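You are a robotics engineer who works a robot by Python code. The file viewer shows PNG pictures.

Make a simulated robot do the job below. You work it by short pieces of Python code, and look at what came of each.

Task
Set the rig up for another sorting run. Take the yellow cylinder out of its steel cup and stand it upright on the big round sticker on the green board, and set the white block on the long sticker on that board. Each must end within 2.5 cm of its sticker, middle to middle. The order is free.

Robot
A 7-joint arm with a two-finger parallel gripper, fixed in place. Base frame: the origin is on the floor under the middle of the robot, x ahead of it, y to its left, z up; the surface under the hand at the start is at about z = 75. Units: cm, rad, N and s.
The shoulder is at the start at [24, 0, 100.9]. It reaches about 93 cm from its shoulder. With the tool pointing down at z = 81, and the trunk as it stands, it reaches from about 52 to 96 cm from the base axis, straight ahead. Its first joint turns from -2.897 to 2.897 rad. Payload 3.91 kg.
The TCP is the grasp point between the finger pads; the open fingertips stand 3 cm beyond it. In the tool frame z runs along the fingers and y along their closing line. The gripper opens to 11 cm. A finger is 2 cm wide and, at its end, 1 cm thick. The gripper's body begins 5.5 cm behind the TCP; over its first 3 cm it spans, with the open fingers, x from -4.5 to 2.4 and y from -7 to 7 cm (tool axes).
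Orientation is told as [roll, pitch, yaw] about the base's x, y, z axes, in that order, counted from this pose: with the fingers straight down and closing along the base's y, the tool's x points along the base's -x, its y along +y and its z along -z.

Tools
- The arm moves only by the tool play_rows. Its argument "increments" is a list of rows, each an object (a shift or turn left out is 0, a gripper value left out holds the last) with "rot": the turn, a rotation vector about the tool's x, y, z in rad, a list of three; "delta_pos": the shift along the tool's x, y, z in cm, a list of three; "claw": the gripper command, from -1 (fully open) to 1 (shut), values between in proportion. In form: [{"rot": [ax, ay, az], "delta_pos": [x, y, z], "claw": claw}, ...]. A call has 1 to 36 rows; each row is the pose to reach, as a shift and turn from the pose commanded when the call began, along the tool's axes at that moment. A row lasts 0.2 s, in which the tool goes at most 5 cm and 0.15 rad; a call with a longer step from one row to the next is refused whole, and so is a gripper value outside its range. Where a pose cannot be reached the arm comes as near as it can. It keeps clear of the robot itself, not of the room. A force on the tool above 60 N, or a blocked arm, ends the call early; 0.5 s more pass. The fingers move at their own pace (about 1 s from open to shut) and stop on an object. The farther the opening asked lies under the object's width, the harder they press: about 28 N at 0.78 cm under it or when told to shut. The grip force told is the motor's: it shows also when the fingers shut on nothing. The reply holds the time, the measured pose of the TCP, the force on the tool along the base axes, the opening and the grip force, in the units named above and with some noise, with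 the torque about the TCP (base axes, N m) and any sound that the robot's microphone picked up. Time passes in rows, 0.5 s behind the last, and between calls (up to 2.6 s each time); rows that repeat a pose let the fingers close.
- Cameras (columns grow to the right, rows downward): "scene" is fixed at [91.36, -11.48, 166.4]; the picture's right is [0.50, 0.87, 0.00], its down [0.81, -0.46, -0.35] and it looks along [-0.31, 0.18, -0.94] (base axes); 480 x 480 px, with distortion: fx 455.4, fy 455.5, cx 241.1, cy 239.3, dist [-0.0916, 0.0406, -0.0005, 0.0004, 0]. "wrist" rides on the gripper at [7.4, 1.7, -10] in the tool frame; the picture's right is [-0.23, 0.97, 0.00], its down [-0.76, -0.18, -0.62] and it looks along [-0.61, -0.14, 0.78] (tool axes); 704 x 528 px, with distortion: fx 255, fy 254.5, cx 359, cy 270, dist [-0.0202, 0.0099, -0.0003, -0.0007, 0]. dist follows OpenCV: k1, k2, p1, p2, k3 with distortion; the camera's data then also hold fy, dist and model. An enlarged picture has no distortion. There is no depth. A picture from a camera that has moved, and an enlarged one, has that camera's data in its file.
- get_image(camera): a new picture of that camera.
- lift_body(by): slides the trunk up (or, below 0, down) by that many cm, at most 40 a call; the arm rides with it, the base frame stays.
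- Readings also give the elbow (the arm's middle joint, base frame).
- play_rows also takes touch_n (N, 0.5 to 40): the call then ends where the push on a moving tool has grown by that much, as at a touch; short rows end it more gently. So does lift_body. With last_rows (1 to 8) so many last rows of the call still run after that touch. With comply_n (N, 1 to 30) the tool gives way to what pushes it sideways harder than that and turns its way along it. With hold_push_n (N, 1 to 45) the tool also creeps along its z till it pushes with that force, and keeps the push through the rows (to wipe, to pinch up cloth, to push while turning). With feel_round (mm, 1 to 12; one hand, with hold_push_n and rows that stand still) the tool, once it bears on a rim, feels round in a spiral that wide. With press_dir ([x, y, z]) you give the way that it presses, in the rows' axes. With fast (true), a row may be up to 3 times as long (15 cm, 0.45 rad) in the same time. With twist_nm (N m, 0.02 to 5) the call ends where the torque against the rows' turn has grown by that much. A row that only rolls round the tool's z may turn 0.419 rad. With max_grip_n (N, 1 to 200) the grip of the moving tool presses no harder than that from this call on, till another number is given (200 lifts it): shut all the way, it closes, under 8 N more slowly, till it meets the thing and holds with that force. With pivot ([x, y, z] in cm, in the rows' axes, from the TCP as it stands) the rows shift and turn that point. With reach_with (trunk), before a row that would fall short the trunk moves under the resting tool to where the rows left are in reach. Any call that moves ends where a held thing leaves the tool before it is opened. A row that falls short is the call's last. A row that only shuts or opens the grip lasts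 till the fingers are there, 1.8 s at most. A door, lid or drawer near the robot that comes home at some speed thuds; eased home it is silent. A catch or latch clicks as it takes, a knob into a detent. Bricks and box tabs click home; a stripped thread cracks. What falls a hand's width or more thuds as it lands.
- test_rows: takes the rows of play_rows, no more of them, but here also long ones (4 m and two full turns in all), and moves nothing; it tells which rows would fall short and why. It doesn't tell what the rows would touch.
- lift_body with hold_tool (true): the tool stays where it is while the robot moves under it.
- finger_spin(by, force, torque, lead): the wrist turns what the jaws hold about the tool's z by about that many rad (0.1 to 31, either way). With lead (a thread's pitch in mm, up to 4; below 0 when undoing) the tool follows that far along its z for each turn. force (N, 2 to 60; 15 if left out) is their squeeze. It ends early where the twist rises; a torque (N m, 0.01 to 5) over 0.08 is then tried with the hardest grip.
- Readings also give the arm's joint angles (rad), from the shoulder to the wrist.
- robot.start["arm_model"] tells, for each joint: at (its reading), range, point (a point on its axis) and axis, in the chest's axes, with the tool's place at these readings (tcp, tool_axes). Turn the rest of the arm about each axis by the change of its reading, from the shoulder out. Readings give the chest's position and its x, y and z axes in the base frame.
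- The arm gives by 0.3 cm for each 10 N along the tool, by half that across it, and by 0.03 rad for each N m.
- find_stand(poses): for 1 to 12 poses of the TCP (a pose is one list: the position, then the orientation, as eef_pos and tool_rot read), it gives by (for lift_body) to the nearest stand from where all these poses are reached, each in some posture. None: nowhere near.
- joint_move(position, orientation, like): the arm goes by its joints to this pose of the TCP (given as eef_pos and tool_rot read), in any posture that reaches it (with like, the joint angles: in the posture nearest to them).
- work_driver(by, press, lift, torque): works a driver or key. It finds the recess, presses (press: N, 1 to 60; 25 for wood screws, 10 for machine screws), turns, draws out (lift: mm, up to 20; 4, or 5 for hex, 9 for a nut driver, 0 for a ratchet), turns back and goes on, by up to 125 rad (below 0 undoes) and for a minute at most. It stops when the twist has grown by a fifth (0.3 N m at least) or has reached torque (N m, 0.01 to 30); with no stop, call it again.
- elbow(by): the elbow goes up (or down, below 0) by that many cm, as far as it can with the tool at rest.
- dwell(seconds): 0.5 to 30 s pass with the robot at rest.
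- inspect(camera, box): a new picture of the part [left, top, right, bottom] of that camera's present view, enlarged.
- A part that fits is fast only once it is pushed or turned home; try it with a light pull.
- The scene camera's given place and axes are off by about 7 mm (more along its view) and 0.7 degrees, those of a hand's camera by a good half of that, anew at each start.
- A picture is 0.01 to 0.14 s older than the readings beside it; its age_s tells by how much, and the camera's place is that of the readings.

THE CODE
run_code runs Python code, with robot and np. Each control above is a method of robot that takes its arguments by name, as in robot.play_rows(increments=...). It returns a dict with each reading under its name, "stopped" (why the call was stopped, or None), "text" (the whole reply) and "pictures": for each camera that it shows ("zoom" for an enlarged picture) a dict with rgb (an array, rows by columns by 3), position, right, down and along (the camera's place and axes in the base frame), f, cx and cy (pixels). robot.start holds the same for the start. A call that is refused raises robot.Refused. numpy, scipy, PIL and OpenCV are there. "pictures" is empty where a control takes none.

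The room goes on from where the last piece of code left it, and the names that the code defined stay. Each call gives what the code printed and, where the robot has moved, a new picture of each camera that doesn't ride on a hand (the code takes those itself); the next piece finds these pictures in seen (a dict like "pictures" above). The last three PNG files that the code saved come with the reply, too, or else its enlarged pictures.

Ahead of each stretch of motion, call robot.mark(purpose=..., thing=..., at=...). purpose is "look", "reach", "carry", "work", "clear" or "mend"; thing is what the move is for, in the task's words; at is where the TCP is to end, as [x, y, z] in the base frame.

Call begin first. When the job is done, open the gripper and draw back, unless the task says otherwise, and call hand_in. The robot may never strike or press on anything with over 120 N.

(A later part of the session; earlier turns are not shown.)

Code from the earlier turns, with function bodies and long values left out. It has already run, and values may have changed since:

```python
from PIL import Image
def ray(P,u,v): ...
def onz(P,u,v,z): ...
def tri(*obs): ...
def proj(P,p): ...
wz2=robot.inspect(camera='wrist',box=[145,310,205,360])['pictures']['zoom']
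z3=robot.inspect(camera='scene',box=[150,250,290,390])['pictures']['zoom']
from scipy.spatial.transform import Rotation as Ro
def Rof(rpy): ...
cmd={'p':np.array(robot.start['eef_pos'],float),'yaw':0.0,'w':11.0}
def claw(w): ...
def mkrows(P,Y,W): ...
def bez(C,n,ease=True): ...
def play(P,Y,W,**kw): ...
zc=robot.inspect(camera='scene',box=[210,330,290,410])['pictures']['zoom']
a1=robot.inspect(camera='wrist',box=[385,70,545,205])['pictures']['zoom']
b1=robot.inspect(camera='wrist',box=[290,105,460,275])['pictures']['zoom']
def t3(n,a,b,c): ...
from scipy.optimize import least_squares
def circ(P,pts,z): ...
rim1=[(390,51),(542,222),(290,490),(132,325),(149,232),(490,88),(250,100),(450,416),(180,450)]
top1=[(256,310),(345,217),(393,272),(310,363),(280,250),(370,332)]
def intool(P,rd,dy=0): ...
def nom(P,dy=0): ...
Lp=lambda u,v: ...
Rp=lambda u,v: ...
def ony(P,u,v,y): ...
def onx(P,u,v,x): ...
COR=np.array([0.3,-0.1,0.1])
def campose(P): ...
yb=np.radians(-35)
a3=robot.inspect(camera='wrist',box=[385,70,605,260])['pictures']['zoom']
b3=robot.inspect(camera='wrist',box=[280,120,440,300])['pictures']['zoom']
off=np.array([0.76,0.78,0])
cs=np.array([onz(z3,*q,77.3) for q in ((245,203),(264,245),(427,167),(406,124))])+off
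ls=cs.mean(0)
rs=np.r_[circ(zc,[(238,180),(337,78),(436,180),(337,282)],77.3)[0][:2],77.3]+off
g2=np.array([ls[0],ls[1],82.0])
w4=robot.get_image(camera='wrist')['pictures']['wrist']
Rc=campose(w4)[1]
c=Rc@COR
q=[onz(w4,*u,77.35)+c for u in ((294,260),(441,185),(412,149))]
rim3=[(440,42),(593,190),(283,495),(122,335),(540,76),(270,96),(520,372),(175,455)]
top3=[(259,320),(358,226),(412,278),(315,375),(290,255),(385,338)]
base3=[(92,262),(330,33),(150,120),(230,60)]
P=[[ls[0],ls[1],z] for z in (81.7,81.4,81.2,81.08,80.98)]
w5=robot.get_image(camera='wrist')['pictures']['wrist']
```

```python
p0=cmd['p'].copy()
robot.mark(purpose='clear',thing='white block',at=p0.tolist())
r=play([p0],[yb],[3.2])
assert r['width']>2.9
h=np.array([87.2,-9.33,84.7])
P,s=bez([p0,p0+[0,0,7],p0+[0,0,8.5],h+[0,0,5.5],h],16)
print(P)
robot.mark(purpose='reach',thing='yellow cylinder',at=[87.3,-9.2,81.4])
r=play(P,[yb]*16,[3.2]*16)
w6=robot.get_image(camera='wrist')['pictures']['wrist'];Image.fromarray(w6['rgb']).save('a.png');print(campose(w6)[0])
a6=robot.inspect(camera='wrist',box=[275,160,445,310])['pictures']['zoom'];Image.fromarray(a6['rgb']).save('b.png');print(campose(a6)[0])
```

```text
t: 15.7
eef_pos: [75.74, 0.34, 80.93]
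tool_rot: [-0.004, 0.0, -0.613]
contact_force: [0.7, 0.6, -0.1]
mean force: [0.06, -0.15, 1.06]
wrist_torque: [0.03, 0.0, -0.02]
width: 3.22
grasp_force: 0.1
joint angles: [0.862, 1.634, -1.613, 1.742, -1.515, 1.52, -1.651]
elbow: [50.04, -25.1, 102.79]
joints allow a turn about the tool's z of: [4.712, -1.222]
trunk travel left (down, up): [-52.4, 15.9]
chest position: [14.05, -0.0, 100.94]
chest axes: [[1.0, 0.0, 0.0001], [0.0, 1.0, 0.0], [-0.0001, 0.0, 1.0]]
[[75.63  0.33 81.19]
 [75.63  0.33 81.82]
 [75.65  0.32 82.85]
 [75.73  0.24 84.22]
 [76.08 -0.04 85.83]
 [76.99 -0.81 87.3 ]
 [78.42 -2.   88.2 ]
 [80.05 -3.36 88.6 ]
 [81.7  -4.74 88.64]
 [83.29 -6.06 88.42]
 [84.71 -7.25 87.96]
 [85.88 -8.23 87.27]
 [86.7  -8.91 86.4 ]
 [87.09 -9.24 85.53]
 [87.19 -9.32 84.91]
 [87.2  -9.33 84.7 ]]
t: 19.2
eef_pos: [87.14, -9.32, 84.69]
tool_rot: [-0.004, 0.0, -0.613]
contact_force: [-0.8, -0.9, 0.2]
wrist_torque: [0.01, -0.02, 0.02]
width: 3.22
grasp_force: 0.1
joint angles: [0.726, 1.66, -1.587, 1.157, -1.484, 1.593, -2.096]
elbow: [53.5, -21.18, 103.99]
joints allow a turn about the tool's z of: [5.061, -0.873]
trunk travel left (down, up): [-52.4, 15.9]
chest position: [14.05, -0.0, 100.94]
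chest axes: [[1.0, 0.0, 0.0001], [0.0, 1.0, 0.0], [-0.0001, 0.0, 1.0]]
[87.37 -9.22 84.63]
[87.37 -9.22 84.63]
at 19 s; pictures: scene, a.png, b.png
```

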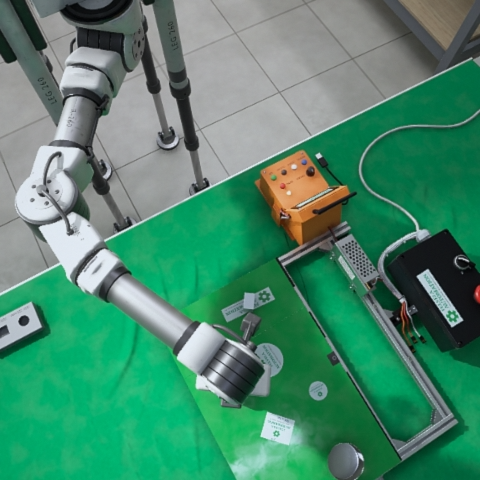

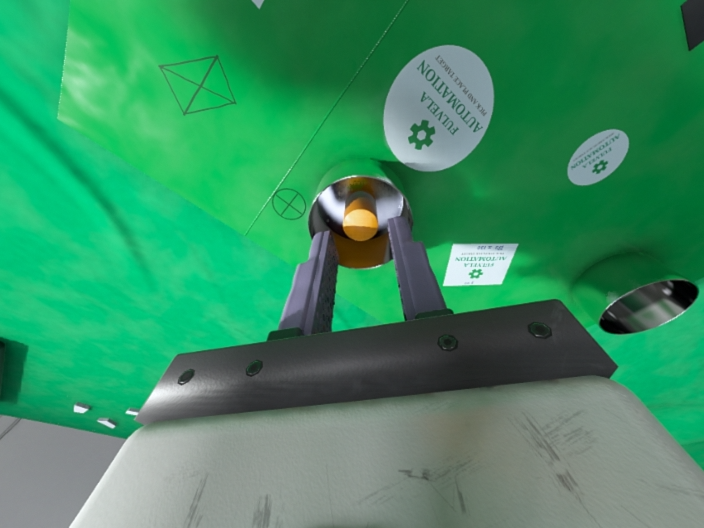

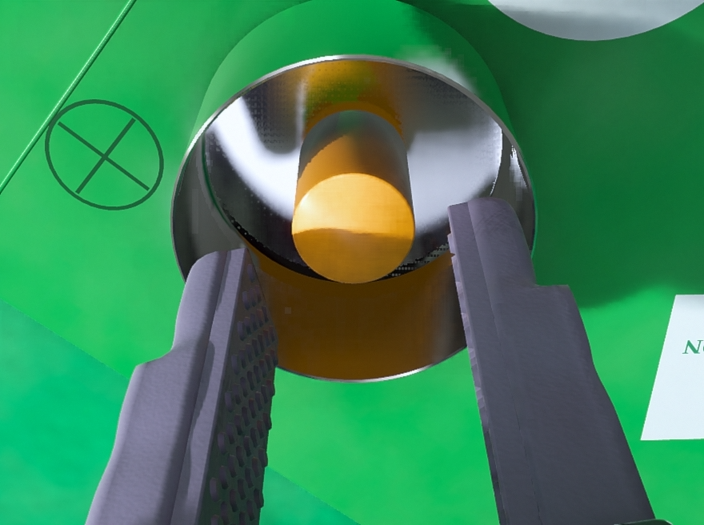

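```python
rim6=[(350,55),(171,228),(537,220),(350,382),(220,108),(480,104),(430,366),(280,369)]
top6=[(292,230),(353,173),(414,226),(353,283),(310,189),(397,266)]
pc,Rc=campose(a6)
print(onz(a6,106,157,77.33))
for z in (80.2,80.3,80.5,80.7):
    a=circ(a6,rim6,z);b=circ(a6,top6,z)
    print(z,a,b,'tool',Rc.T@(np.r_[a[0][:2],z]-pc)+COR,Rc.T@(np.r_[b[0][:2],z]-pc)+COR)
print('tips',onx(nom(a6),243,248,0.62),onx(nom(a6),449,206,0.62))
print('round',circ(w6,[(383,122),(450,44),(494,92),(427,171)],77.35)[0][:2]+(Rc@COR)[:2])
```

```text
[ 83.73 -12.63  77.33]
80.2 (array([87.77, -9.49,  3.34]), np.float64(0.030394604720541896)) (array([87.63, -9.35,  1.12]), np.float64(0.006399944822071735)) tool [-0.18 -0.1   4.53] [ 0.01 -0.05  4.53]
80.3 (array([87.73, -9.45,  3.31]), np.float64(0.030183969918770703)) (array([87.6 , -9.31,  1.11]), np.float64(0.006355593164013351)) tool [-0.13 -0.09  4.43] [ 0.06 -0.04  4.43]
80.5 (array([87.65, -9.37,  3.27]), np.float64(0.029762700255736352)) (array([87.52, -9.23,  1.1 ]), np.float64(0.006266889837875711)) tool [-0.02 -0.06  4.23] [ 0.17 -0.02  4.23]
80.7 (array([87.58, -9.29,  3.22]), np.float64(0.029341430610831498)) (array([87.45, -9.15,  1.08]), np.float64(0.0061781865167991334)) tool [ 0.09 -0.04  4.03] [0.28 0.   4.03]
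tips [ 0.62 -1.62  2.9 ] [0.62 1.82 2.86]
round [86.91 -1.99]
at 19 s; pictures: none, as the robot has not moved
```

```python
g=np.array([87.18,-9.36,81.55])
P,s=bez([cmd['p'],g],9)
robot.mark(purpose='reach',thing='yellow cylinder',at=g.tolist())
r=play(P,[yb]*9,[3.2]*9,touch_n=4)
w7=robot.inspect(camera='wrist',box=[275,160,445,330])['pictures']['zoom'];Image.fromarray(w7['rgb']).save('a.png')
if not r['stopped']:
    r=play([g],[yb],[0],max_grip_n=15)
    w8=robot.inspect(camera='wrist',box=[275,160,445,330])['pictures']['zoom'];Image.fromarray(w8['rgb']).save('b.png');print(campose(w8)[0])
```

```text
t: 20.7
eef_pos: [87.32, -9.33, 83.9]
tool_rot: [-0.004, 0.0, -0.613]
contact_force: [-1.1, -0.4, 1.3]
wrist_torque: [0.02, 0.02, -0.01]
width: 3.22
grasp_force: 0.1
joint angles: [0.728, 1.651, -1.592, 1.161, -1.489, 1.585, -2.094]
elbow: [53.16, -21.27, 103.92]
joints allow a turn about the tool's z of: [5.061, -0.873]
trunk travel left (down, up): [-52.4, 15.8]
chest position: [14.04, -0.0, 100.94]
chest axes: [[1.0, 0.0, 0.0001], [0.0, 1.0, 0.0], [-0.0001, 0.0, 1.0]]
stopped in row 5: the force on the tool changed by as much as was asked; the commanded pose now lies on the row's line, as far along as the tool got
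at 21 s; pictures: scene, a.png
```

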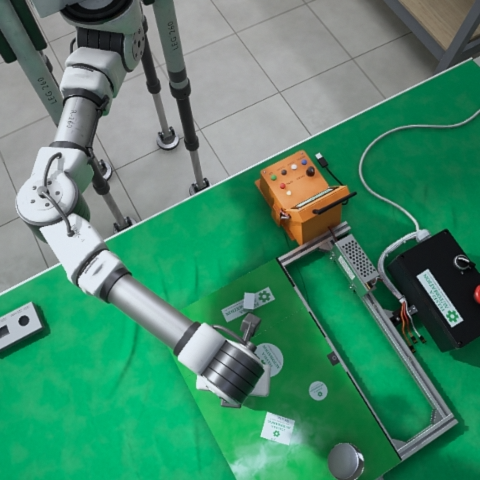

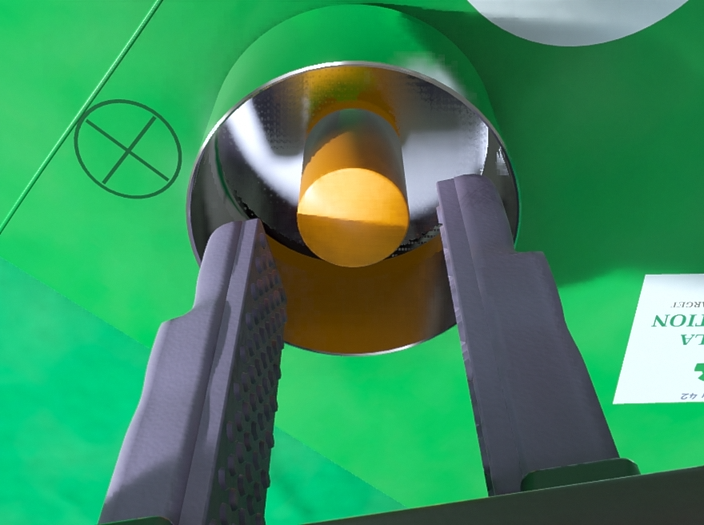

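```python
d=robot.dwell(seconds=1.0);print(d['text'])
a7=robot.inspect(camera='wrist',box=[290,165,430,285])['pictures']['zoom'];Image.fromarray(a7['rgb']).save('a.png')
print(campose(w7)[0],campose(a7)[0])
b7=robot.inspect(camera='wrist',box=[370,200,440,270])['pictures']['zoom'];Image.fromarray(b7['rgb']).save('b.png')
c7=robot.inspect(camera='scene',box=[190,340,290,440])['pictures']['zoom'];Image.fromarray(c7['rgb']).save('c.png')
rim7=[(350,61),(186,212),(521,205),(350,356),(235,104),(470,107),(425,339),(288,344)]
top7=[(297,216),(353,168),(409,214),(353,267)]
pc,Rc=campose(w7)
print(onz(w7,128,150,77.33))
for z in (80.3,80.5,80.7,80.9,81.1):
    a=circ(w7,rim7,z);b=circ(w7,top7,z)
    print(z,a[0],b[0],'tool',Rc.T@(np.r_[a[0][:2],z]-pc)+COR,Rc.T@(np.r_[b[0][:2],z]-pc)+COR)
for z in (80.3,80.5,80.7,80.9,81.1):
    print(z,[circ(P_,q,z)[0] for P_,q in ((a1,rim1),(a3,rim3),(a6,rim6),(wz2,[(393,318),(420,276),(480,258),(522,259),(409,355)]))])
```

```text
t: 21.7
eef_pos: [87.33, -9.33, 83.9]
tool_rot: [-0.004, 0.0, -0.613]
contact_force: [-1.0, -1.2, 0.3]
mean force: [-0.31, -0.29, 0.53]
wrist_torque: [0.04, 0.02, -0.01]
width: 3.22
grasp_force: 0.0
joint angles: [0.728, 1.651, -1.592, 1.161, -1.489, 1.585, -2.094]
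elbow: [52.83, -21.21, 103.47]
trunk travel left (down, up): [-52.4, 15.8]
chest position: [14.05, -0.0, 100.94]
chest axes: [[1.0, 0.0, 0.0001], [0.0, 1.0, 0.0], [-0.0001, 0.0, 1.0]]
[87.33 -9.39 83.99] [87.34 -9.39 83.99]
[ 83.67 -12.81  77.33]
80.3 [87.68 -9.64  3.32] [87.57 -9.49  1.12] tool [-0.13 -0.1   3.79] [ 0.05 -0.05  3.79]
80.5 [87.6  -9.55  3.27] [87.49 -9.41  1.1 ] tool [-0.01 -0.08  3.59] [ 0.16 -0.02  3.59]
80.7 [87.52 -9.47  3.22] [87.41 -9.32  1.09] tool [ 0.1  -0.05  3.39] [0.27 0.   3.39]
80.9 [87.44 -9.38  3.18] [87.34 -9.24  1.07] tool [ 0.22 -0.03  3.19] [0.38 0.03 3.19]
81.1 [87.36 -9.29  3.13] [87.26 -9.15  1.05] tool [ 0.33 -0.    2.99] [0.5  0.05 2.99]
80.3 [array([87.68, -9.27,  3.31]), array([87.93, -9.18,  3.37]), array([87.73, -9.45,  3.31]), array([ 88.24, -10.22,   3.33])]
80.5 [array([87.59, -9.29,  3.27]), array([87.8 , -9.2 ,  3.31]), array([87.65, -9.37,  3.27]), array([88.02, -9.95,  3.31])]
80.7 [array([87.51, -9.31,  3.24]), array([87.68, -9.22,  3.25]), array([87.58, -9.29,  3.22]), array([87.79, -9.67,  3.29])]
80.9 [array([87.43, -9.32,  3.2 ]), array([87.55, -9.23,  3.18]), array([87.5 , -9.2 ,  3.17]), array([87.56, -9.4 ,  3.27])]
81.1 [array([87.34, -9.34,  3.16]), array([87.43, -9.25,  3.12]), array([87.43, -9.12,  3.13]), array([87.33, -9.12,  3.25])]
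at 22 s; pictures: scene, a.png, b.png, c.png
```

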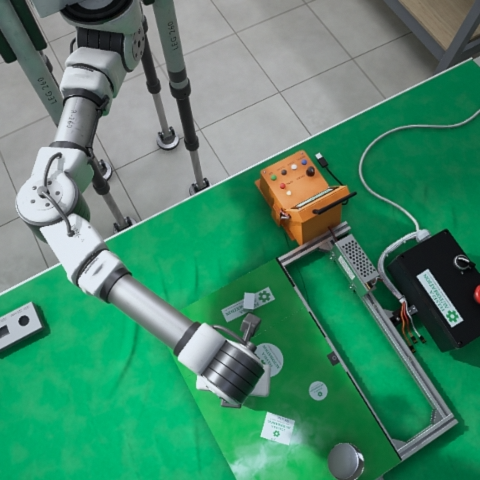

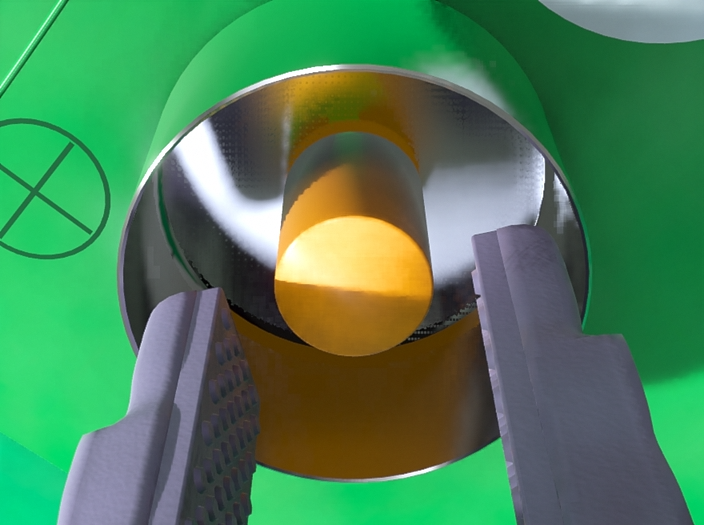

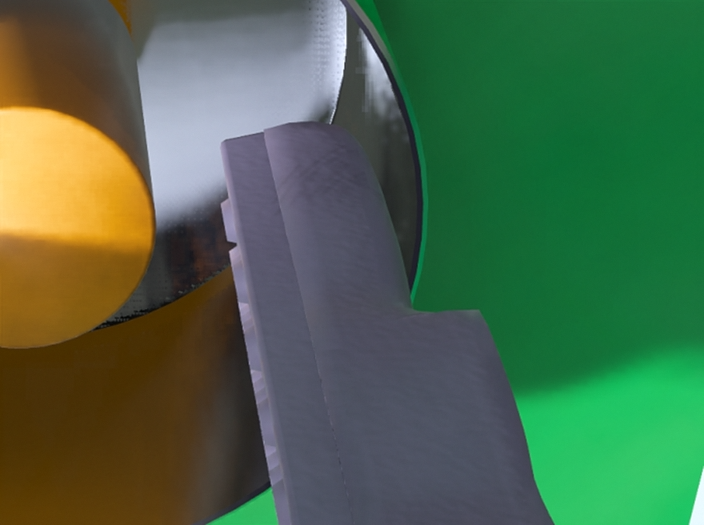

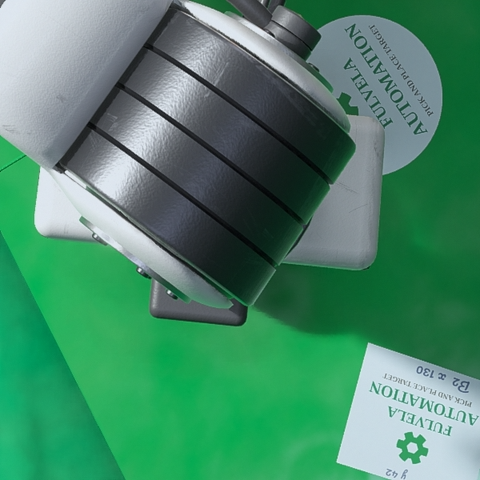

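```python
cmd.update(p=np.array([87.195,-9.337,84.0]),yaw=yb)
p0=cmd['p'].copy();dx=Rof([0,0,yb])@np.array([0.28,0,0])
g=p0+dx;g[2]=81.95
robot.mark(purpose='mend',thing='yellow cylinder',at=(p0+dx+[0,0,0.25]).tolist())
r=play([p0+[0,0,0.2],p0+dx*0.5+[0,0,0.25],p0+dx+[0,0,0.25]],[yb]*3,[2.8]*3)
a8=robot.inspect(camera='wrist',box=[290,165,430,285])['pictures']['zoom'];Image.fromarray(a8['rgb']).save('a.png')
assert 2.65<r['width']<2.95
robot.mark(purpose='reach',thing='yellow cylinder',at=g.tolist())
P,s=bez([cmd['p'],g],8)
r=play(P,[yb]*8,[2.8]*8,touch_n=4)
w7b=robot.inspect(camera='wrist',box=[275,160,445,330])['pictures']['zoom'];Image.fromarray(w7b['rgb']).save('b.png')
if not r['stopped']:
    r=play([g],[yb],[0],max_grip_n=15)
    w8=robot.inspect(camera='wrist',box=[275,160,445,330])['pictures']['zoom'];Image.fromarray(w8['rgb']).save('c.png');print(campose(w8)[0])
```

```text
t: 22.6
eef_pos: [87.15, -9.13, 84.27]
tool_rot: [-0.004, 0.0, -0.613]
contact_force: [0.0, 0.3, -0.4]
wrist_torque: [-0.01, 0.03, 0.03]
width: 2.82
grasp_force: 0.0
joint angles: [0.731, 1.655, -1.59, 1.173, -1.485, 1.588, -2.086]
elbow: [53.14, -21.2, 103.91]
joints allow a turn about the tool's z of: [5.061, -0.873]
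trunk travel left (down, up): [-52.4, 15.8]
chest position: [14.05, -0.0, 100.94]
chest axes: [[1.0, 0.0, 0.0], [0.0, 1.0, 0.0001], [0.0, -0.0001, 1.0]]
t: 24.6
eef_pos: [87.1, -9.14, 82.0]
tool_rot: [-0.004, 0.0, -0.613]
contact_force: [0.9, 0.4, -0.7]
wrist_torque: [0.02, 0.01, -0.01]
width: 2.82
grasp_force: 0.1
joint angles: [0.731, 1.625, -1.609, 1.178, -1.504, 1.557, -2.084]
elbow: [53.18, -21.34, 103.14]
joints allow a turn about the tool's z of: [5.061, -0.873]
trunk travel left (down, up): [-52.4, 15.8]
chest position: [14.05, -0.0, 100.94]
chest axes: [[1.0, 0.0, -0.0001], [0.0, 1.0, 0.0], [0.0001, 0.0, 1.0]]
t: 25.6
eef_pos: [87.1, -9.14, 81.99]
tool_rot: [-0.004, 0.0, -0.613]
contact_force: [0.0, 1.0, 0.1]
mean force: [-0.2, -0.2, -0.21]
wrist_torque: [0.0, 0.0, 0.01]
width: 2.14
grasp_force: 13.0
joint angles: [0.731, 1.625, -1.611, 1.178, -1.504, 1.557, -2.084]
elbow: [53.18, -21.34, 103.14]
joints allow a turn about the tool's z of: [5.061, -0.873]
trunk travel left (down, up): [-52.4, 15.8]
chest position: [14.05, -0.0, 100.94]
chest axes: [[1.0, 0.0, 0.0], [0.0, 1.0, 0.0], [0.0, 0.0, 1.0]]
[87.15 -9.01 81.77]
at 26 s; pictures: scene, a.png, b.png, c.png
```

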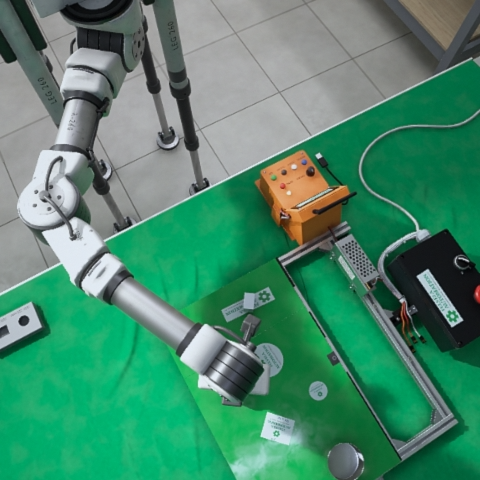

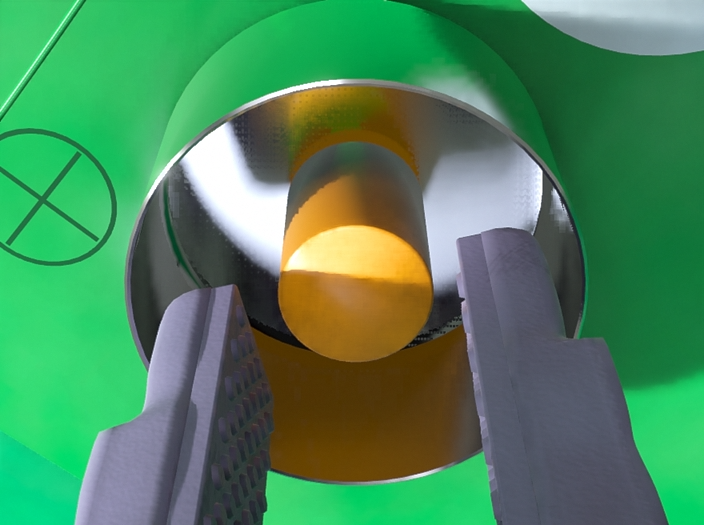

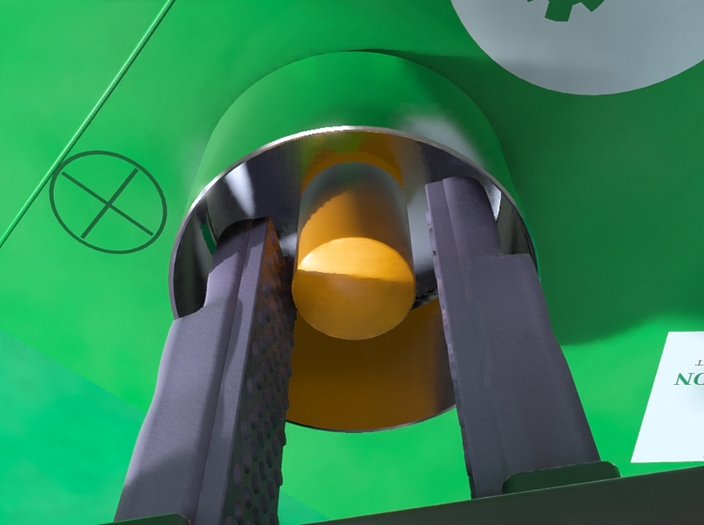

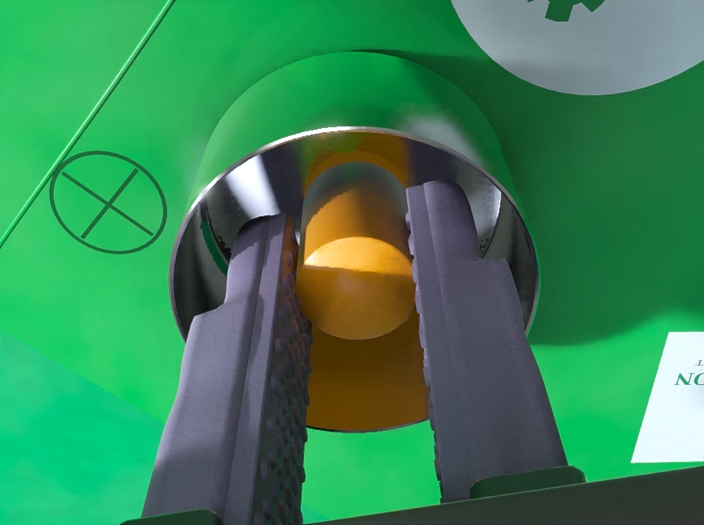

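```python
p0=cmd['p'].copy();e=np.array([86.72,-2.18,82.6])
P,s=bez([p0,p0+[0,0,5],p0+[0,0,8.3],e+[0,0,7],e+[0,0,4],e],18)
print(P)
robot.mark(purpose='carry',thing='yellow cylinder',at=[86.8,-2.1,81.8])
r=play(P,[yb]*18,[0]*18)
w9=robot.inspect(camera='wrist',box=[230,140,490,330])['pictures']['zoom'];Image.fromarray(w9['rgb']).save('a.png')
if not r['stopped'] and r['width']>1.9:
    Z=[82.35,82.15,82.0,81.88,81.78,81.69,81.6]
    r=play([[e[0],e[1],z] for z in Z],[yb]*len(Z),[0]*len(Z),touch_n=3)
    w10=robot.inspect(camera='wrist',box=[230,140,490,330])['pictures']['zoom'];Image.fromarray(w10['rgb']).save('b.png')
```

```text
[[86.97 -9.18 82.07]
 [86.97 -9.18 82.43]
 [86.97 -9.17 83.03]
 [86.96 -9.14 83.83]
 [86.96 -9.06 84.82]
 [86.95 -8.83 85.94]
 [86.94 -8.31 87.09]
 [86.9  -7.36 88.04]
 [86.86 -6.04 88.46]
 [86.81 -4.67 88.26]
 [86.77 -3.53 87.55]
 [86.74 -2.78 86.53]
 [86.73 -2.39 85.46]
 [86.72 -2.24 84.48]
 [86.72 -2.19 83.68]
 [86.72 -2.18 83.08]
 [86.72 -2.18 82.72]
 [86.72 -2.18 82.6 ]]
t: 27.9
eef_pos: [87.02, -5.07, 88.45]
tool_rot: [-0.004, -0.001, -0.613]
contact_force: [0.6, 0.7, -0.7]
wrist_torque: [-0.01, -0.01, 0.03]
width: 1.13
grasp_force: 0.0
joint angles: [0.679, 1.712, -1.557, 1.185, -1.445, 1.639, -2.018]
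elbow: [54.1, -19.67, 106.03]
joints allow a turn about the tool's z of: [5.061, -0.873]
trunk travel left (down, up): [-52.4, 15.8]
chest position: [14.05, -0.0, 100.94]
chest axes: [[1.0, 0.0, 0.0], [0.0, 1.0, 0.0], [0.0, 0.0, 1.0]]
stopped in row 10: the held thing left the tool; the commanded pose is now the measured one
at 28 s; pictures: scene, a.png
```

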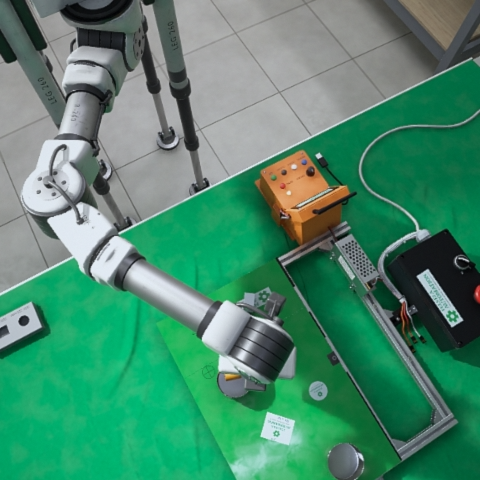

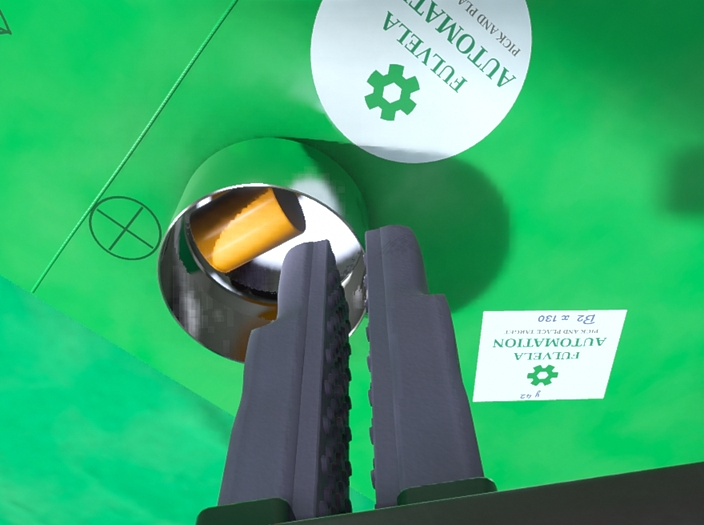

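```python
d=robot.dwell(seconds=1.0);print(d['text'])
a9=robot.inspect(camera='wrist',box=[275,180,385,285])['pictures']['zoom'];Image.fromarray(a9['rgb']).save('a.png')
s9=robot.inspect(camera='scene',box=[195,340,275,420])['pictures']['zoom'];Image.fromarray(s9['rgb']).save('b.png')
w9=robot.get_image(camera='wrist')['pictures']['wrist'];Image.fromarray(w9['rgb']).save('c.png')
```

```text
t: 29.2
eef_pos: [87.01, -5.03, 88.42]
tool_rot: [-0.004, 0.0, -0.613]
contact_force: [0.5, -0.6, 0.4]
mean force: [-0.2, 0.41, -0.14]
wrist_torque: [0.02, -0.02, 0.01]
width: 0.0
grasp_force: 3.3
joint angles: [0.677, 1.712, -1.557, 1.185, -1.445, 1.639, -2.016]
elbow: [53.9, -19.91, 106.14]
trunk travel left (down, up): [-52.4, 15.8]
chest position: [14.05, -0.0, 100.94]
chest axes: [[1.0, 0.0, 0.0], [0.0, 1.0, 0.0], [0.0, 0.0, 1.0]]
at 29 s; pictures: scene, a.png, b.png, c.png
```

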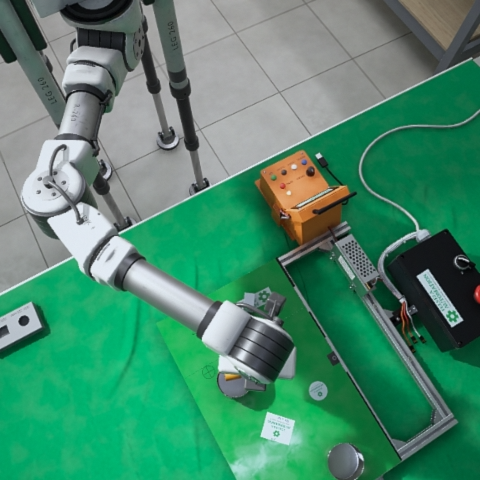

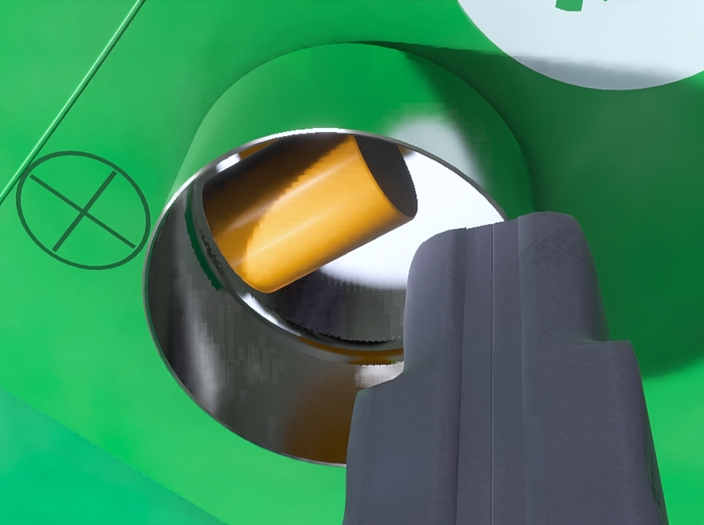

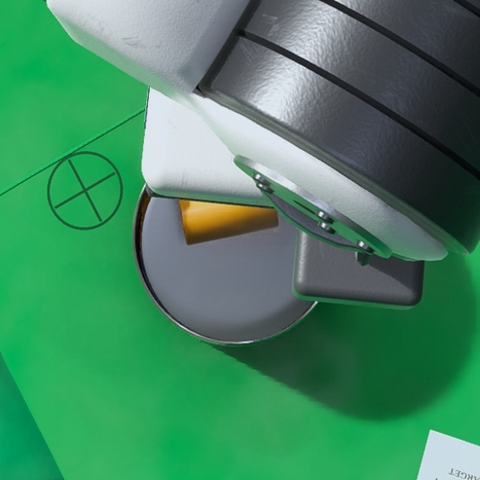

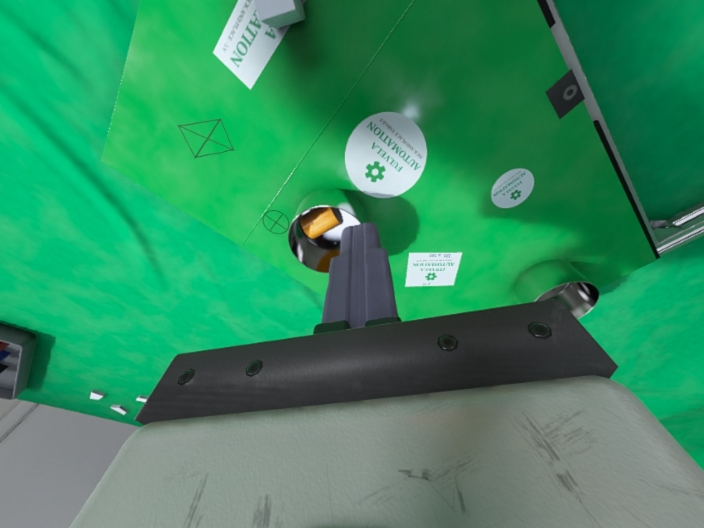

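```python
print('mark',onz(a9,84,211,77.33))
print('rim',circ(a9,[(320,128),(142,290),(500,211),(340,466),(225,155),(200,405),(420,151)],81.0))
cs=circ(s9,[(133,240),(237,346),(163,315),(310,315),(148,188)],80.9)[0];print('scene rim',cs,circ(zc,[(43,297),(148,188),(254,296),(150,406)],80.9)[0])
A=onz(s9,187,245,78.5);B=onz(s9,279,224,78.5);print(A,B,np.linalg.norm(A-B),np.degrees(np.arctan2(*(B-A)[1::-1])),(A+B)[:2]/2-cs[:2])
def pose(yaw,tilt): return Rof([0,0,np.radians(yaw)])@Ro.from_rotvec([0,np.radians(tilt),0]).as_matrix()
cur={'p':np.array([87.01,-5.05,88.44]),'R':Rof([0,0,yb]),'w':0}
def rows2(P,Rs,W):
    return [{'delta_pos':(cur['R'].T@(np.array(p)-cur['p'])).tolist(),'rot':Ro.from_matrix(cur['R'].T@R).as_rotvec().tolist(),'claw':claw(w)} for p,R,w in zip(P,Rs,W)]
for yw in (-107,-90,-60,-35,0,-150,-180):
  for sg in (1,-1):
    c=np.array([86.8,-2.0,79.]);Ps=[[86,-9,85],[86.8,-2,85]];Rs=[pose(-107,0),pose(yw,0)]
    for t in (45*sg,0,-45*sg):
        R=pose(yw,t);Ps.append(c-R[:,2]*2.3);Rs.append(R)
    print(yw,sg,robot.test_rows(increments=rows2(Ps,Rs,[0]*5))['text'])
```

```text
mark [ 83.72 -12.78  77.33]
rim (array([87.49, -9.29,  3.18]), np.float64(0.029369573138498417))
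scene rim [ 86.4  -10.05   3.16] [86.34 -9.98  3.22]
[ 85.66 -11.47  78.5 ] [86.55 -8.62 78.5 ] 2.9802546003520285 72.57952450158379 [-0.3  0. ]
-107 1 every row is in reach
-107 -1 every row is in reach
-90 1 every row is in reach
-90 -1 every row is in reach
-60 1 every row is in reach
-60 -1 every row is in reach
-35 1 would fall short: row 3, 4 (row 3: joint 6 at its end (1 is at the shoulder); short by 1.7 cm and 0.279 rad; another posture of the arm reaches the last pose; with reach_with the robot looks for a place from which the rows are in reach)
-35 -1 would fall short: row 5 (row 5: the arm is stretched; short by 0.8 cm and 0.279 rad; no clear posture reaches the last pose from here; with reach_with the robot looks for a place from which the rows are in reach)
0 1 would fall short: row 3, 4 (row 3: joint 6, 7 at its end (1 is at the shoulder); short by 2.1 cm and 0.349 rad; another posture of the arm reaches the last pose; with reach_with the robot looks for a place from which the rows are in reach)
0 -1 would fall short: row 5 (row 5: joint 6, 7 at its end (1 is at the shoulder); short by 0.9 cm and 0.349 rad; no clear posture reaches the last pose from here; with reach_with the robot looks for a place from which the rows are in reach)
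-150 1 would fall short: row 5 (row 5: joint 6 at its end (1 is at the shoulder); short by 0.7 cm and 0.314 rad; no clear posture reaches the last pose from here; with reach_with the robot looks for a place from which the rows are in reach)
-150 -1 would fall short: row 3, 4 (row 3: joint 6 at its end (1 is at the shoulder); short by 1.7 cm and 0.314 rad; another posture of the arm reaches the last pose; with reach_with the robot looks for a place from which the rows are in reach)
-180 1 would fall short: row 5 (row 5: joint 6 at its end (1 is at the shoulder); short by 1.0 cm and 0.419 rad; no clear posture reaches the last pose from here; with reach_with the robot looks for a place from which the rows are in reach)
-180 -1 would fall short: row 3, 4 (row 3: joint 6 at its end (1 is at the shoulder); short by 2.2 cm and 0.419 rad; another posture of the arm reaches the last pose; with reach_with the robot looks for a place from which the rows are in reach)
at 29 s; pictures: scene
```

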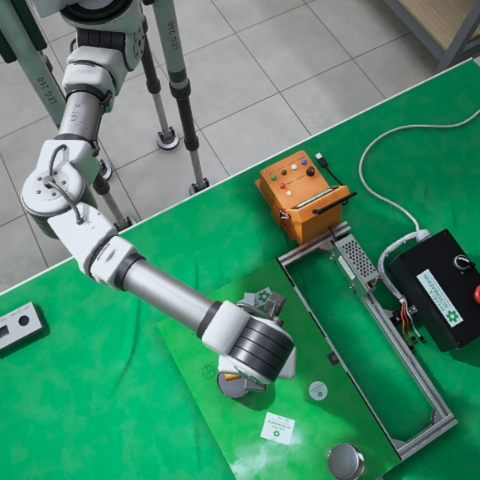

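```python
from scipy.spatial.transform import Slerp
def sl(Ra,Rb,s): return Slerp([0,1],Ro.from_matrix([Ra,Rb]))(np.clip(s,0,1)).as_matrix()
def play2(P,Rs,W,**kw):
    r=robot.play_rows(increments=rows2(P,Rs,W),**kw)
    if r['stopped']:
        # nearest point on the commanded polyline
        Q=np.vstack([cur['p'],P]);T=np.linspace(0,len(P),400);D=np.stack([np.interp(T,np.arange(len(Q)),Q[:,j]) for j in range(3)],1)
        i=np.argmin(np.linalg.norm(D-np.array(r['eef_pos']),axis=1));k=min(int(T[i]),len(P)-1)
        cur.update(p=D[i],R=Rs[k],w=W[k])
    else: cur.update(p=np.array(P[-1],float),R=Rs[-1],w=W[-1])
    print(' | '.join(l for l in r['text'].split('\n') if not l.startswith(('chest','trunk','elbow','joints allow'))));return r
def shot(box,n,cam='wrist'):
    p=robot.inspect(camera=cam,box=box)['pictures']['zoom'];Image.fromarray(p['rgb']).save(n+'.png');return p
YW=-107.4;Rv=pose(YW,0);print(Rv)
u=-Rv[:,1]
cup=np.array([87.15,-9.2,80.9])
h=cup+1.5*u;h[2]=84.7
P,s=bez([cur['p'],[h[0],h[1],88.3],h],14)
robot.mark(purpose='mend',thing='yellow cylinder',at=h.tolist())
r=play2(P,sl(cur['R'],Rv,s),[0]*14)
a10=shot([300,155,460,290],'a');print(campose(a10)[0])
w10=robot.get_image(camera='wrist')['pictures']['wrist'];Image.fromarray(w10['rgb']).save('c.png')
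```

```text
[[ 0.3   0.95  0.  ]
 [ 0.95 -0.3   0.  ]
 [ 0.    0.   -1.  ]]
t: 32.3 | eef_pos: [85.6, -8.84, 84.63] | tool_rot: [-0.006, 0.0, -1.878] | contact_force: [-0.6, 0.1, 0.6] | wrist_torque: [-0.02, -0.01, -0.01] | width: 0.0 | grasp_force: 3.2 | joint angles: [0.77, 1.695, -1.628, 1.251, -1.433, 1.559, -0.785]
[85.77 -8.67 84.69]
at 32 s; pictures: scene, a.png, c.png
```

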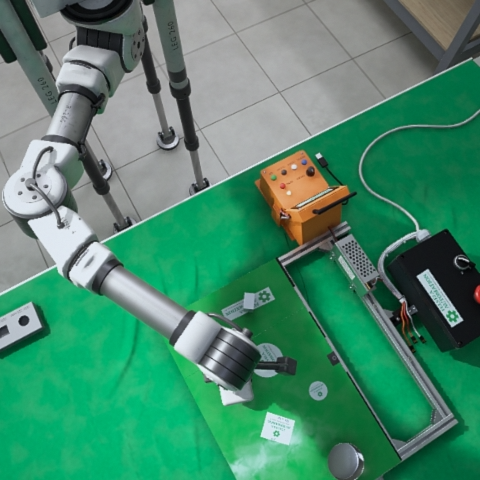

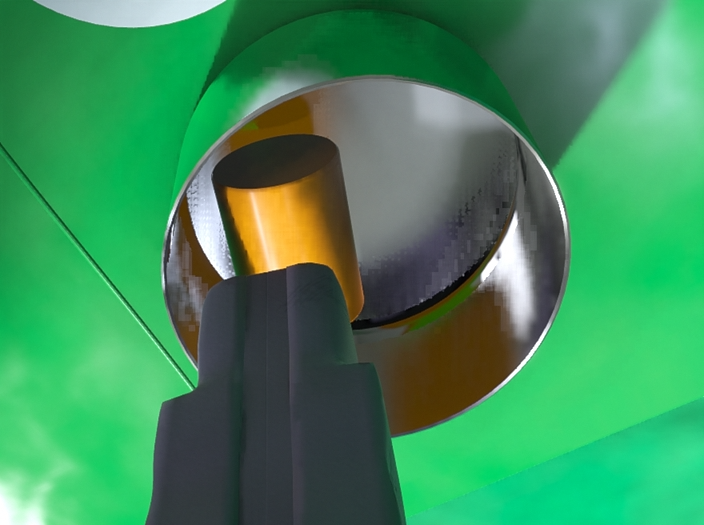

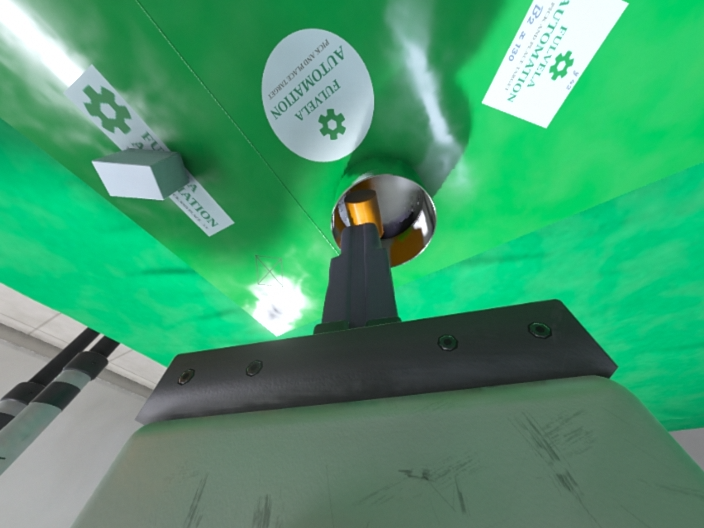

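```python
pc,Rc=campose(a10)
rim10=[(368,75),(162,268),(571,250),(400,436),(230,128),(510,125),(510,376),(188,356)]
for z in (80.9,81.0,81.1):
    a=circ(a10,rim10,z);print(z,a,Rc.T@(np.r_[a[0][:2],z]-pc)+COR)
def fitcyl(P,endA,endB,sides,x0,zc_=None,r0=1.085):
    # lying cylinder: centre x,y,z, heading, length
    def f(x):
        c=np.array([x[0],x[1],x[2]]);a=np.array([np.cos(x[3]),np.sin(x[3]),0]);res=[]
        for pts,sg in ((endA,1),(endB,-1)):
            e=c+sg*a*x[4]/2
            b=np.cross(a,[0,0,1]);t=np.linspace(0,2*np.pi,720)[:,None]
            C=e+r0*(np.cos(t)*b+np.sin(t)*np.array([0,0,1]))
            for q in pts:
                o,d=ray(P,*q);p=o+d*((e-o)@a)/(d@a);res.append(0.6*(np.linalg.norm(p-e)-r0))
        for q in sides:
            o,d=ray(P,*q);n=np.cross(d,a);n/=np.linalg.norm(n);res.append(abs((c-o)@n)-r0)
        if zc_:res.append((x[2]-zc_)*1)
        return res
    s=least_squares(f,x0);return s.x,np.abs(s.fun).max()
eA=[(211,176),(290,134),(338,152),(250,189),(305,177),(240,147)];eB=[(363,306),(354,320)];sd=[(222,225),(235,272),(347,195),(360,280)]
for zz in (None,78.55,78.7):
    x,e=fitcyl(a10,eA,eB,sd,[85.7,-8.9,78.6,1.27,3],zz);print(x,np.degrees(x[3]),e,Rc.T@(x[:3]-pc)+COR)
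print('tips',[onx(nom(a10),*q,0.62) for q in ((264,272),(200,320),(345,300),(162,403),(374,363))])
```

```text
80.9 (array([87.03, -9.45,  3.19]), np.float64(0.03042168967563219)) [-0.06  1.36  3.89]
81.0 (array([87.05, -9.4 ,  3.16]), np.float64(0.030201082825822123)) [-0.    1.36  3.79]
81.1 (array([87.07, -9.34,  3.14]), np.float64(0.029980475896266512)) [0.05 1.36 3.69]
[85.92 -9.13 78.86  1.24  2.93] 70.84525664932177 0.020116424443585412 [-0.09  0.2   5.93]
[85.84 -9.27 78.56  1.24  3.01] 70.93924253626902 0.041064498381905956 [-0.25  0.17  6.23]
[85.88 -9.2  78.7   1.24  2.98] 70.8933430409569 0.030959596257815303 [-0.17  0.19  6.09]
tips [array([0.62, 0.07, 2.9 ]), array([ 0.62, -0.84,  1.9 ]), array([0.62, 1.2 , 1.64]), array([ 0.62, -1.24,  0.04]), array([0.62, 1.46, 0.02])]
at 32 s; pictures: none, as the robot has not moved
```

```python
p0=cur['p'].copy();q=p0+Rv@np.array([-0.05,-0.1,0])
Z=[84.4,84.0,83.6,83.3,83.1,82.95,82.8,82.68,82.56,82.44,82.32]
robot.mark(purpose='mend',thing='yellow cylinder',at=[q[0],q[1],82.7])
r=play2([[q[0],q[1],z] for z in Z],[Rv]*len(Z),[0]*len(Z),touch_n=3)
print(cur['p'])
a11=shot([300,155,460,290],'a');print(campose(a11)[0])
```

```text
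t: 34.6 | eef_pos: [85.51, -8.94, 82.94] | tool_rot: [-0.006, 0.0, -1.876] | contact_force: [-0.1, 0.2, -0.1] | wrist_torque: [-0.01, 0.03, 0.0] | width: 0.0 | grasp_force: 4.0 | joint angles: [0.773, 1.674, -1.644, 1.264, -1.449, 1.534, -0.78] | stopped in row 9: the force on the tool changed by as much as was asked; the commanded pose now lies on the row's line, as far along as the tool got
[85.61 -8.77 82.94]
[85.48 -8.76 83.02]
at 35 s; pictures: scene, a.png
```

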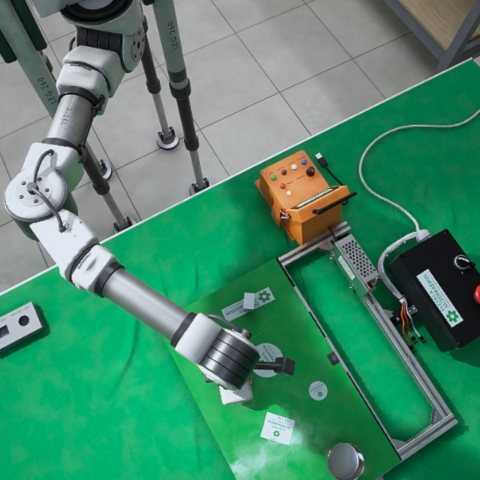

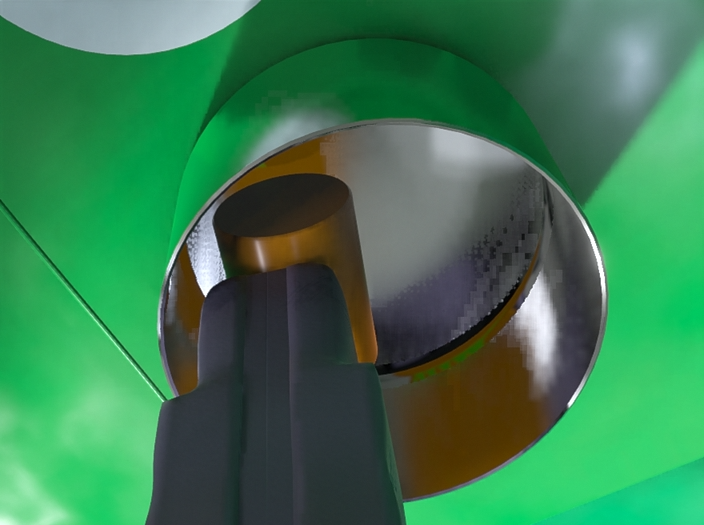

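```python
p0=cur['p']+[0,0,-0.11];q=p0+Rv@np.array([0,2.1,0])
P,s=bez([p0,q],10);P=np.vstack([p0,P])
robot.mark(purpose='mend',thing='yellow cylinder',at=q.tolist())
r=play2(P,[Rv]*11,[0]*11,touch_n=12)
a12=shot([280,155,440,290],'a');print(campose(a12)[0])
```

```text
t: 37.0 | eef_pos: [87.43, -9.46, 82.9] | tool_rot: [-0.006, 0.0, -1.876] | contact_force: [0.2, 0.2, 3.7] | wrist_torque: [0.01, 0.03, 0.03] | width: 0.0 | grasp_force: 3.3 | joint angles: [0.723, 1.667, -1.649, 1.15, -1.449, 1.541, -0.843]
[87.45 -9.49 82.9 ]
at 37 s; pictures: scene, a.png
```

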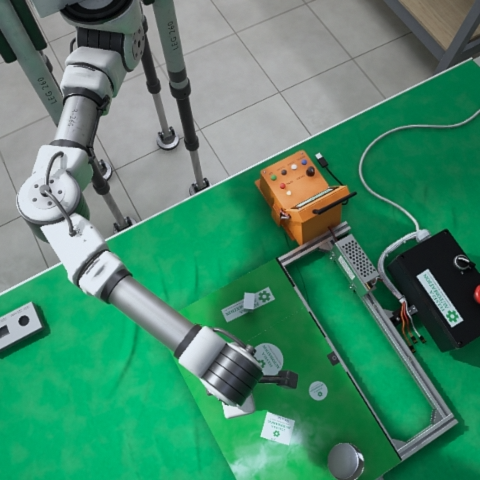

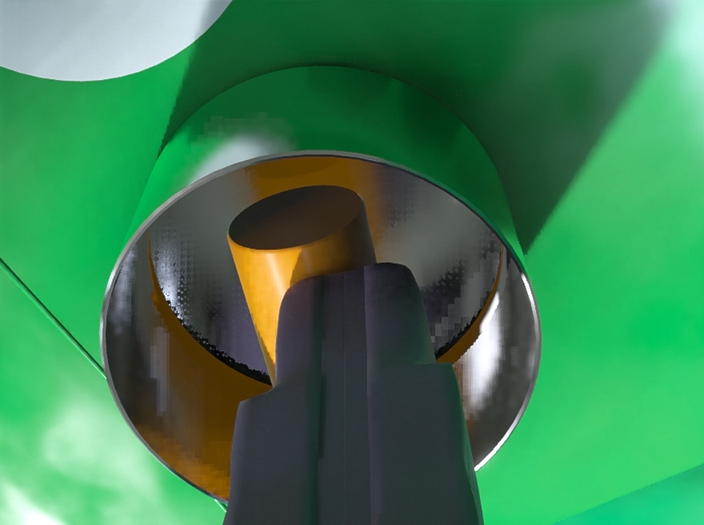

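```python
pc,Rc=campose(a12)
a=circ(a12,[(320,150),(99,335),(542,340),(170,196),(470,205),(480,467),(222,502),(140,434)],81.0);cT=Rc.T@(np.r_[a[0][:2],81]-pc)+COR;print(a,cT)
x,e=fitcyl(a12,[(227,235),(320,185),(364,205),(275,249),(325,236),(262,199)],[],[(243,300),(270,380),(373,250)],[87,-9.3,78.86,1.27,2.95],78.86);print(x,np.degrees(x[3]),e,Rc.T@(x[:3]-pc)+COR)
p0=cur['p'].copy();q=p0+Rv@np.array([cT[0],cT[1]-0.05,0]);q[2]=83.5
robot.mark(purpose='mend',thing='yellow cylinder',at=q.tolist())
P=[p0+[0,0,0.1],p0+[0,0,0.3],p0+[0,0,0.55],(p0+q)/2+[0,0,0.33],q,q]
r=play2(P,[Rv]*6,[0,0,0,2.8,2.8,2.8])
a13=shot([280,155,440,290],'a');print(campose(a13)[0])
```

```text
(array([86.98, -9.55,  3.15]), np.float64(0.05703844120186208)) [ 0.1  -0.52  2.01]
[  26.05 -186.46   78.86    1.24  376.86] 71.0577387788639 0.03558196197537717 [-186.96   -5.64    4.06]
t: 38.4 | eef_pos: [87.06, -9.12, 83.28] | tool_rot: [-0.005, 0.0, -1.875] | contact_force: [1.1, -0.2, -0.6] | wrist_torque: [0.0, 0.0, 0.05] | width: 2.8 | grasp_force: 0.1 | joint angles: [0.733, 1.676, -1.644, 1.178, -1.445, 1.546, -0.827]
[86.84 -9.16 83.33]
at 38 s; pictures: scene, a.png
```

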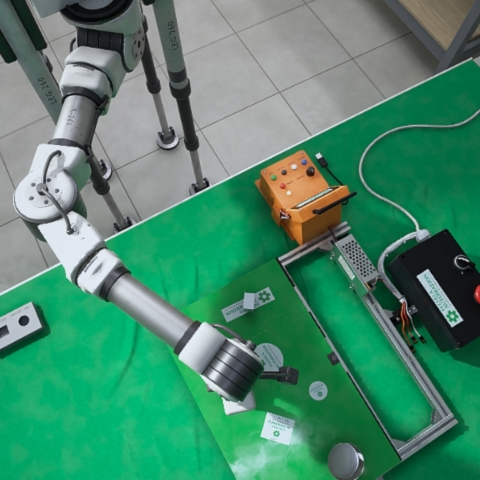

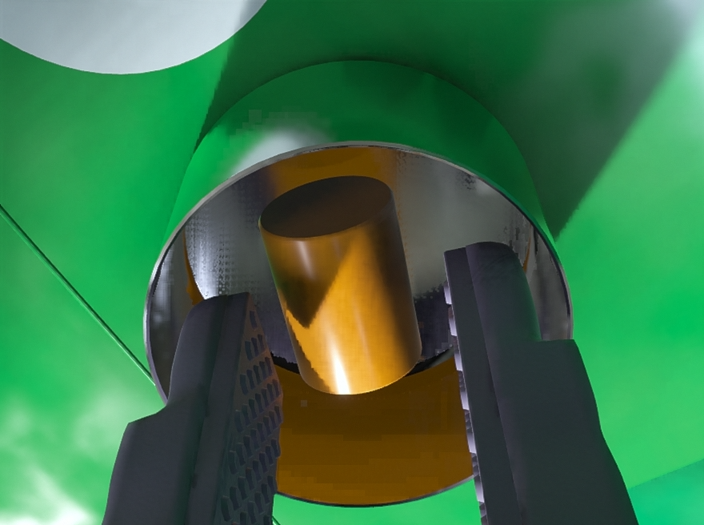

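```python
pc,Rc=campose(a13)
a=circ(a13,[(358,141),(142,320),(573,320),(205,191),(505,193),(370,505),(280,492),(465,482),(160,395)],81.0);cT=Rc.T@(np.r_[a[0][:2],81]-pc)+COR;print(a,cT)
x,e=fitcyl(a13,[(259,222),(350,176),(392,196),(305,238),(355,225),(295,189)],[(421,350),(345,394),(385,386),(305,380)],[(275,290),(290,345),(403,250),(414,310)],[87,-9.3,78.86,1.27,2.95],78.86);print(x,np.degrees(x[3]),e,Rc.T@(x[:3]-pc)+COR)
```

```text
(array([86.79, -9.51,  3.15]), np.float64(0.03163033238276469)) [-0.05 -0.02  2.43]
[86.51 -9.53 78.86  1.24  2.89] 71.21726034369078 0.04571893115312795 [-0.16 -0.27  4.58]
at 38 s; pictures: none, as the robot has not moved
```

```python
YW=-108.6;Rv=pose(YW,0)
p0=cur['p'].copy();q=p0+Rv@np.array([-0.1,-0.15,0])
Z=[83.4,83.15,82.8,82.4,82.05,81.8,81.6,81.48,81.4]
robot.mark(purpose='mend',thing='yellow cylinder',at=[q[0],q[1],81.3])
r=play2([[q[0],q[1],z] for z in Z],[Rv]*len(Z),[2.8]*len(Z),touch_n=4)
a14=shot([280,170,440,340],'a');print(campose(a14)[0])
if r['eef_pos'][2]<81.55:
    r=play2([cur['p']]*3,[Rv]*3,[0]*3,max_grip_n=200)
    a15=shot([280,170,440,340],'b')
```

```text
t: 40.6 | eef_pos: [86.83, -9.31, 81.28] | tool_rot: [-0.004, 0.001, -1.894] | contact_force: [0.2, -0.8, -0.2] | wrist_torque: [0.01, 0.03, 0.0] | width: 2.8 | grasp_force: 0.0 | joint angles: [0.738, 1.649, -1.662, 1.19, -1.461, 1.518, -0.803]
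[86.78 -9.2  81.26]
t: 41.8 | eef_pos: [86.83, -9.31, 81.27] | tool_rot: [-0.004, 0.001, -1.894] | contact_force: [1.1, -0.2, 0.2] | mean force: [-0.23, -0.05, 0.07] | wrist_torque: [-0.02, 0.01, 0.01] | width: 2.12 | grasp_force: 28.0 | joint angles: [0.738, 1.649, -1.662, 1.19, -1.461, 1.518, -0.803]
at 42 s; pictures: scene, a.png, b.png
```

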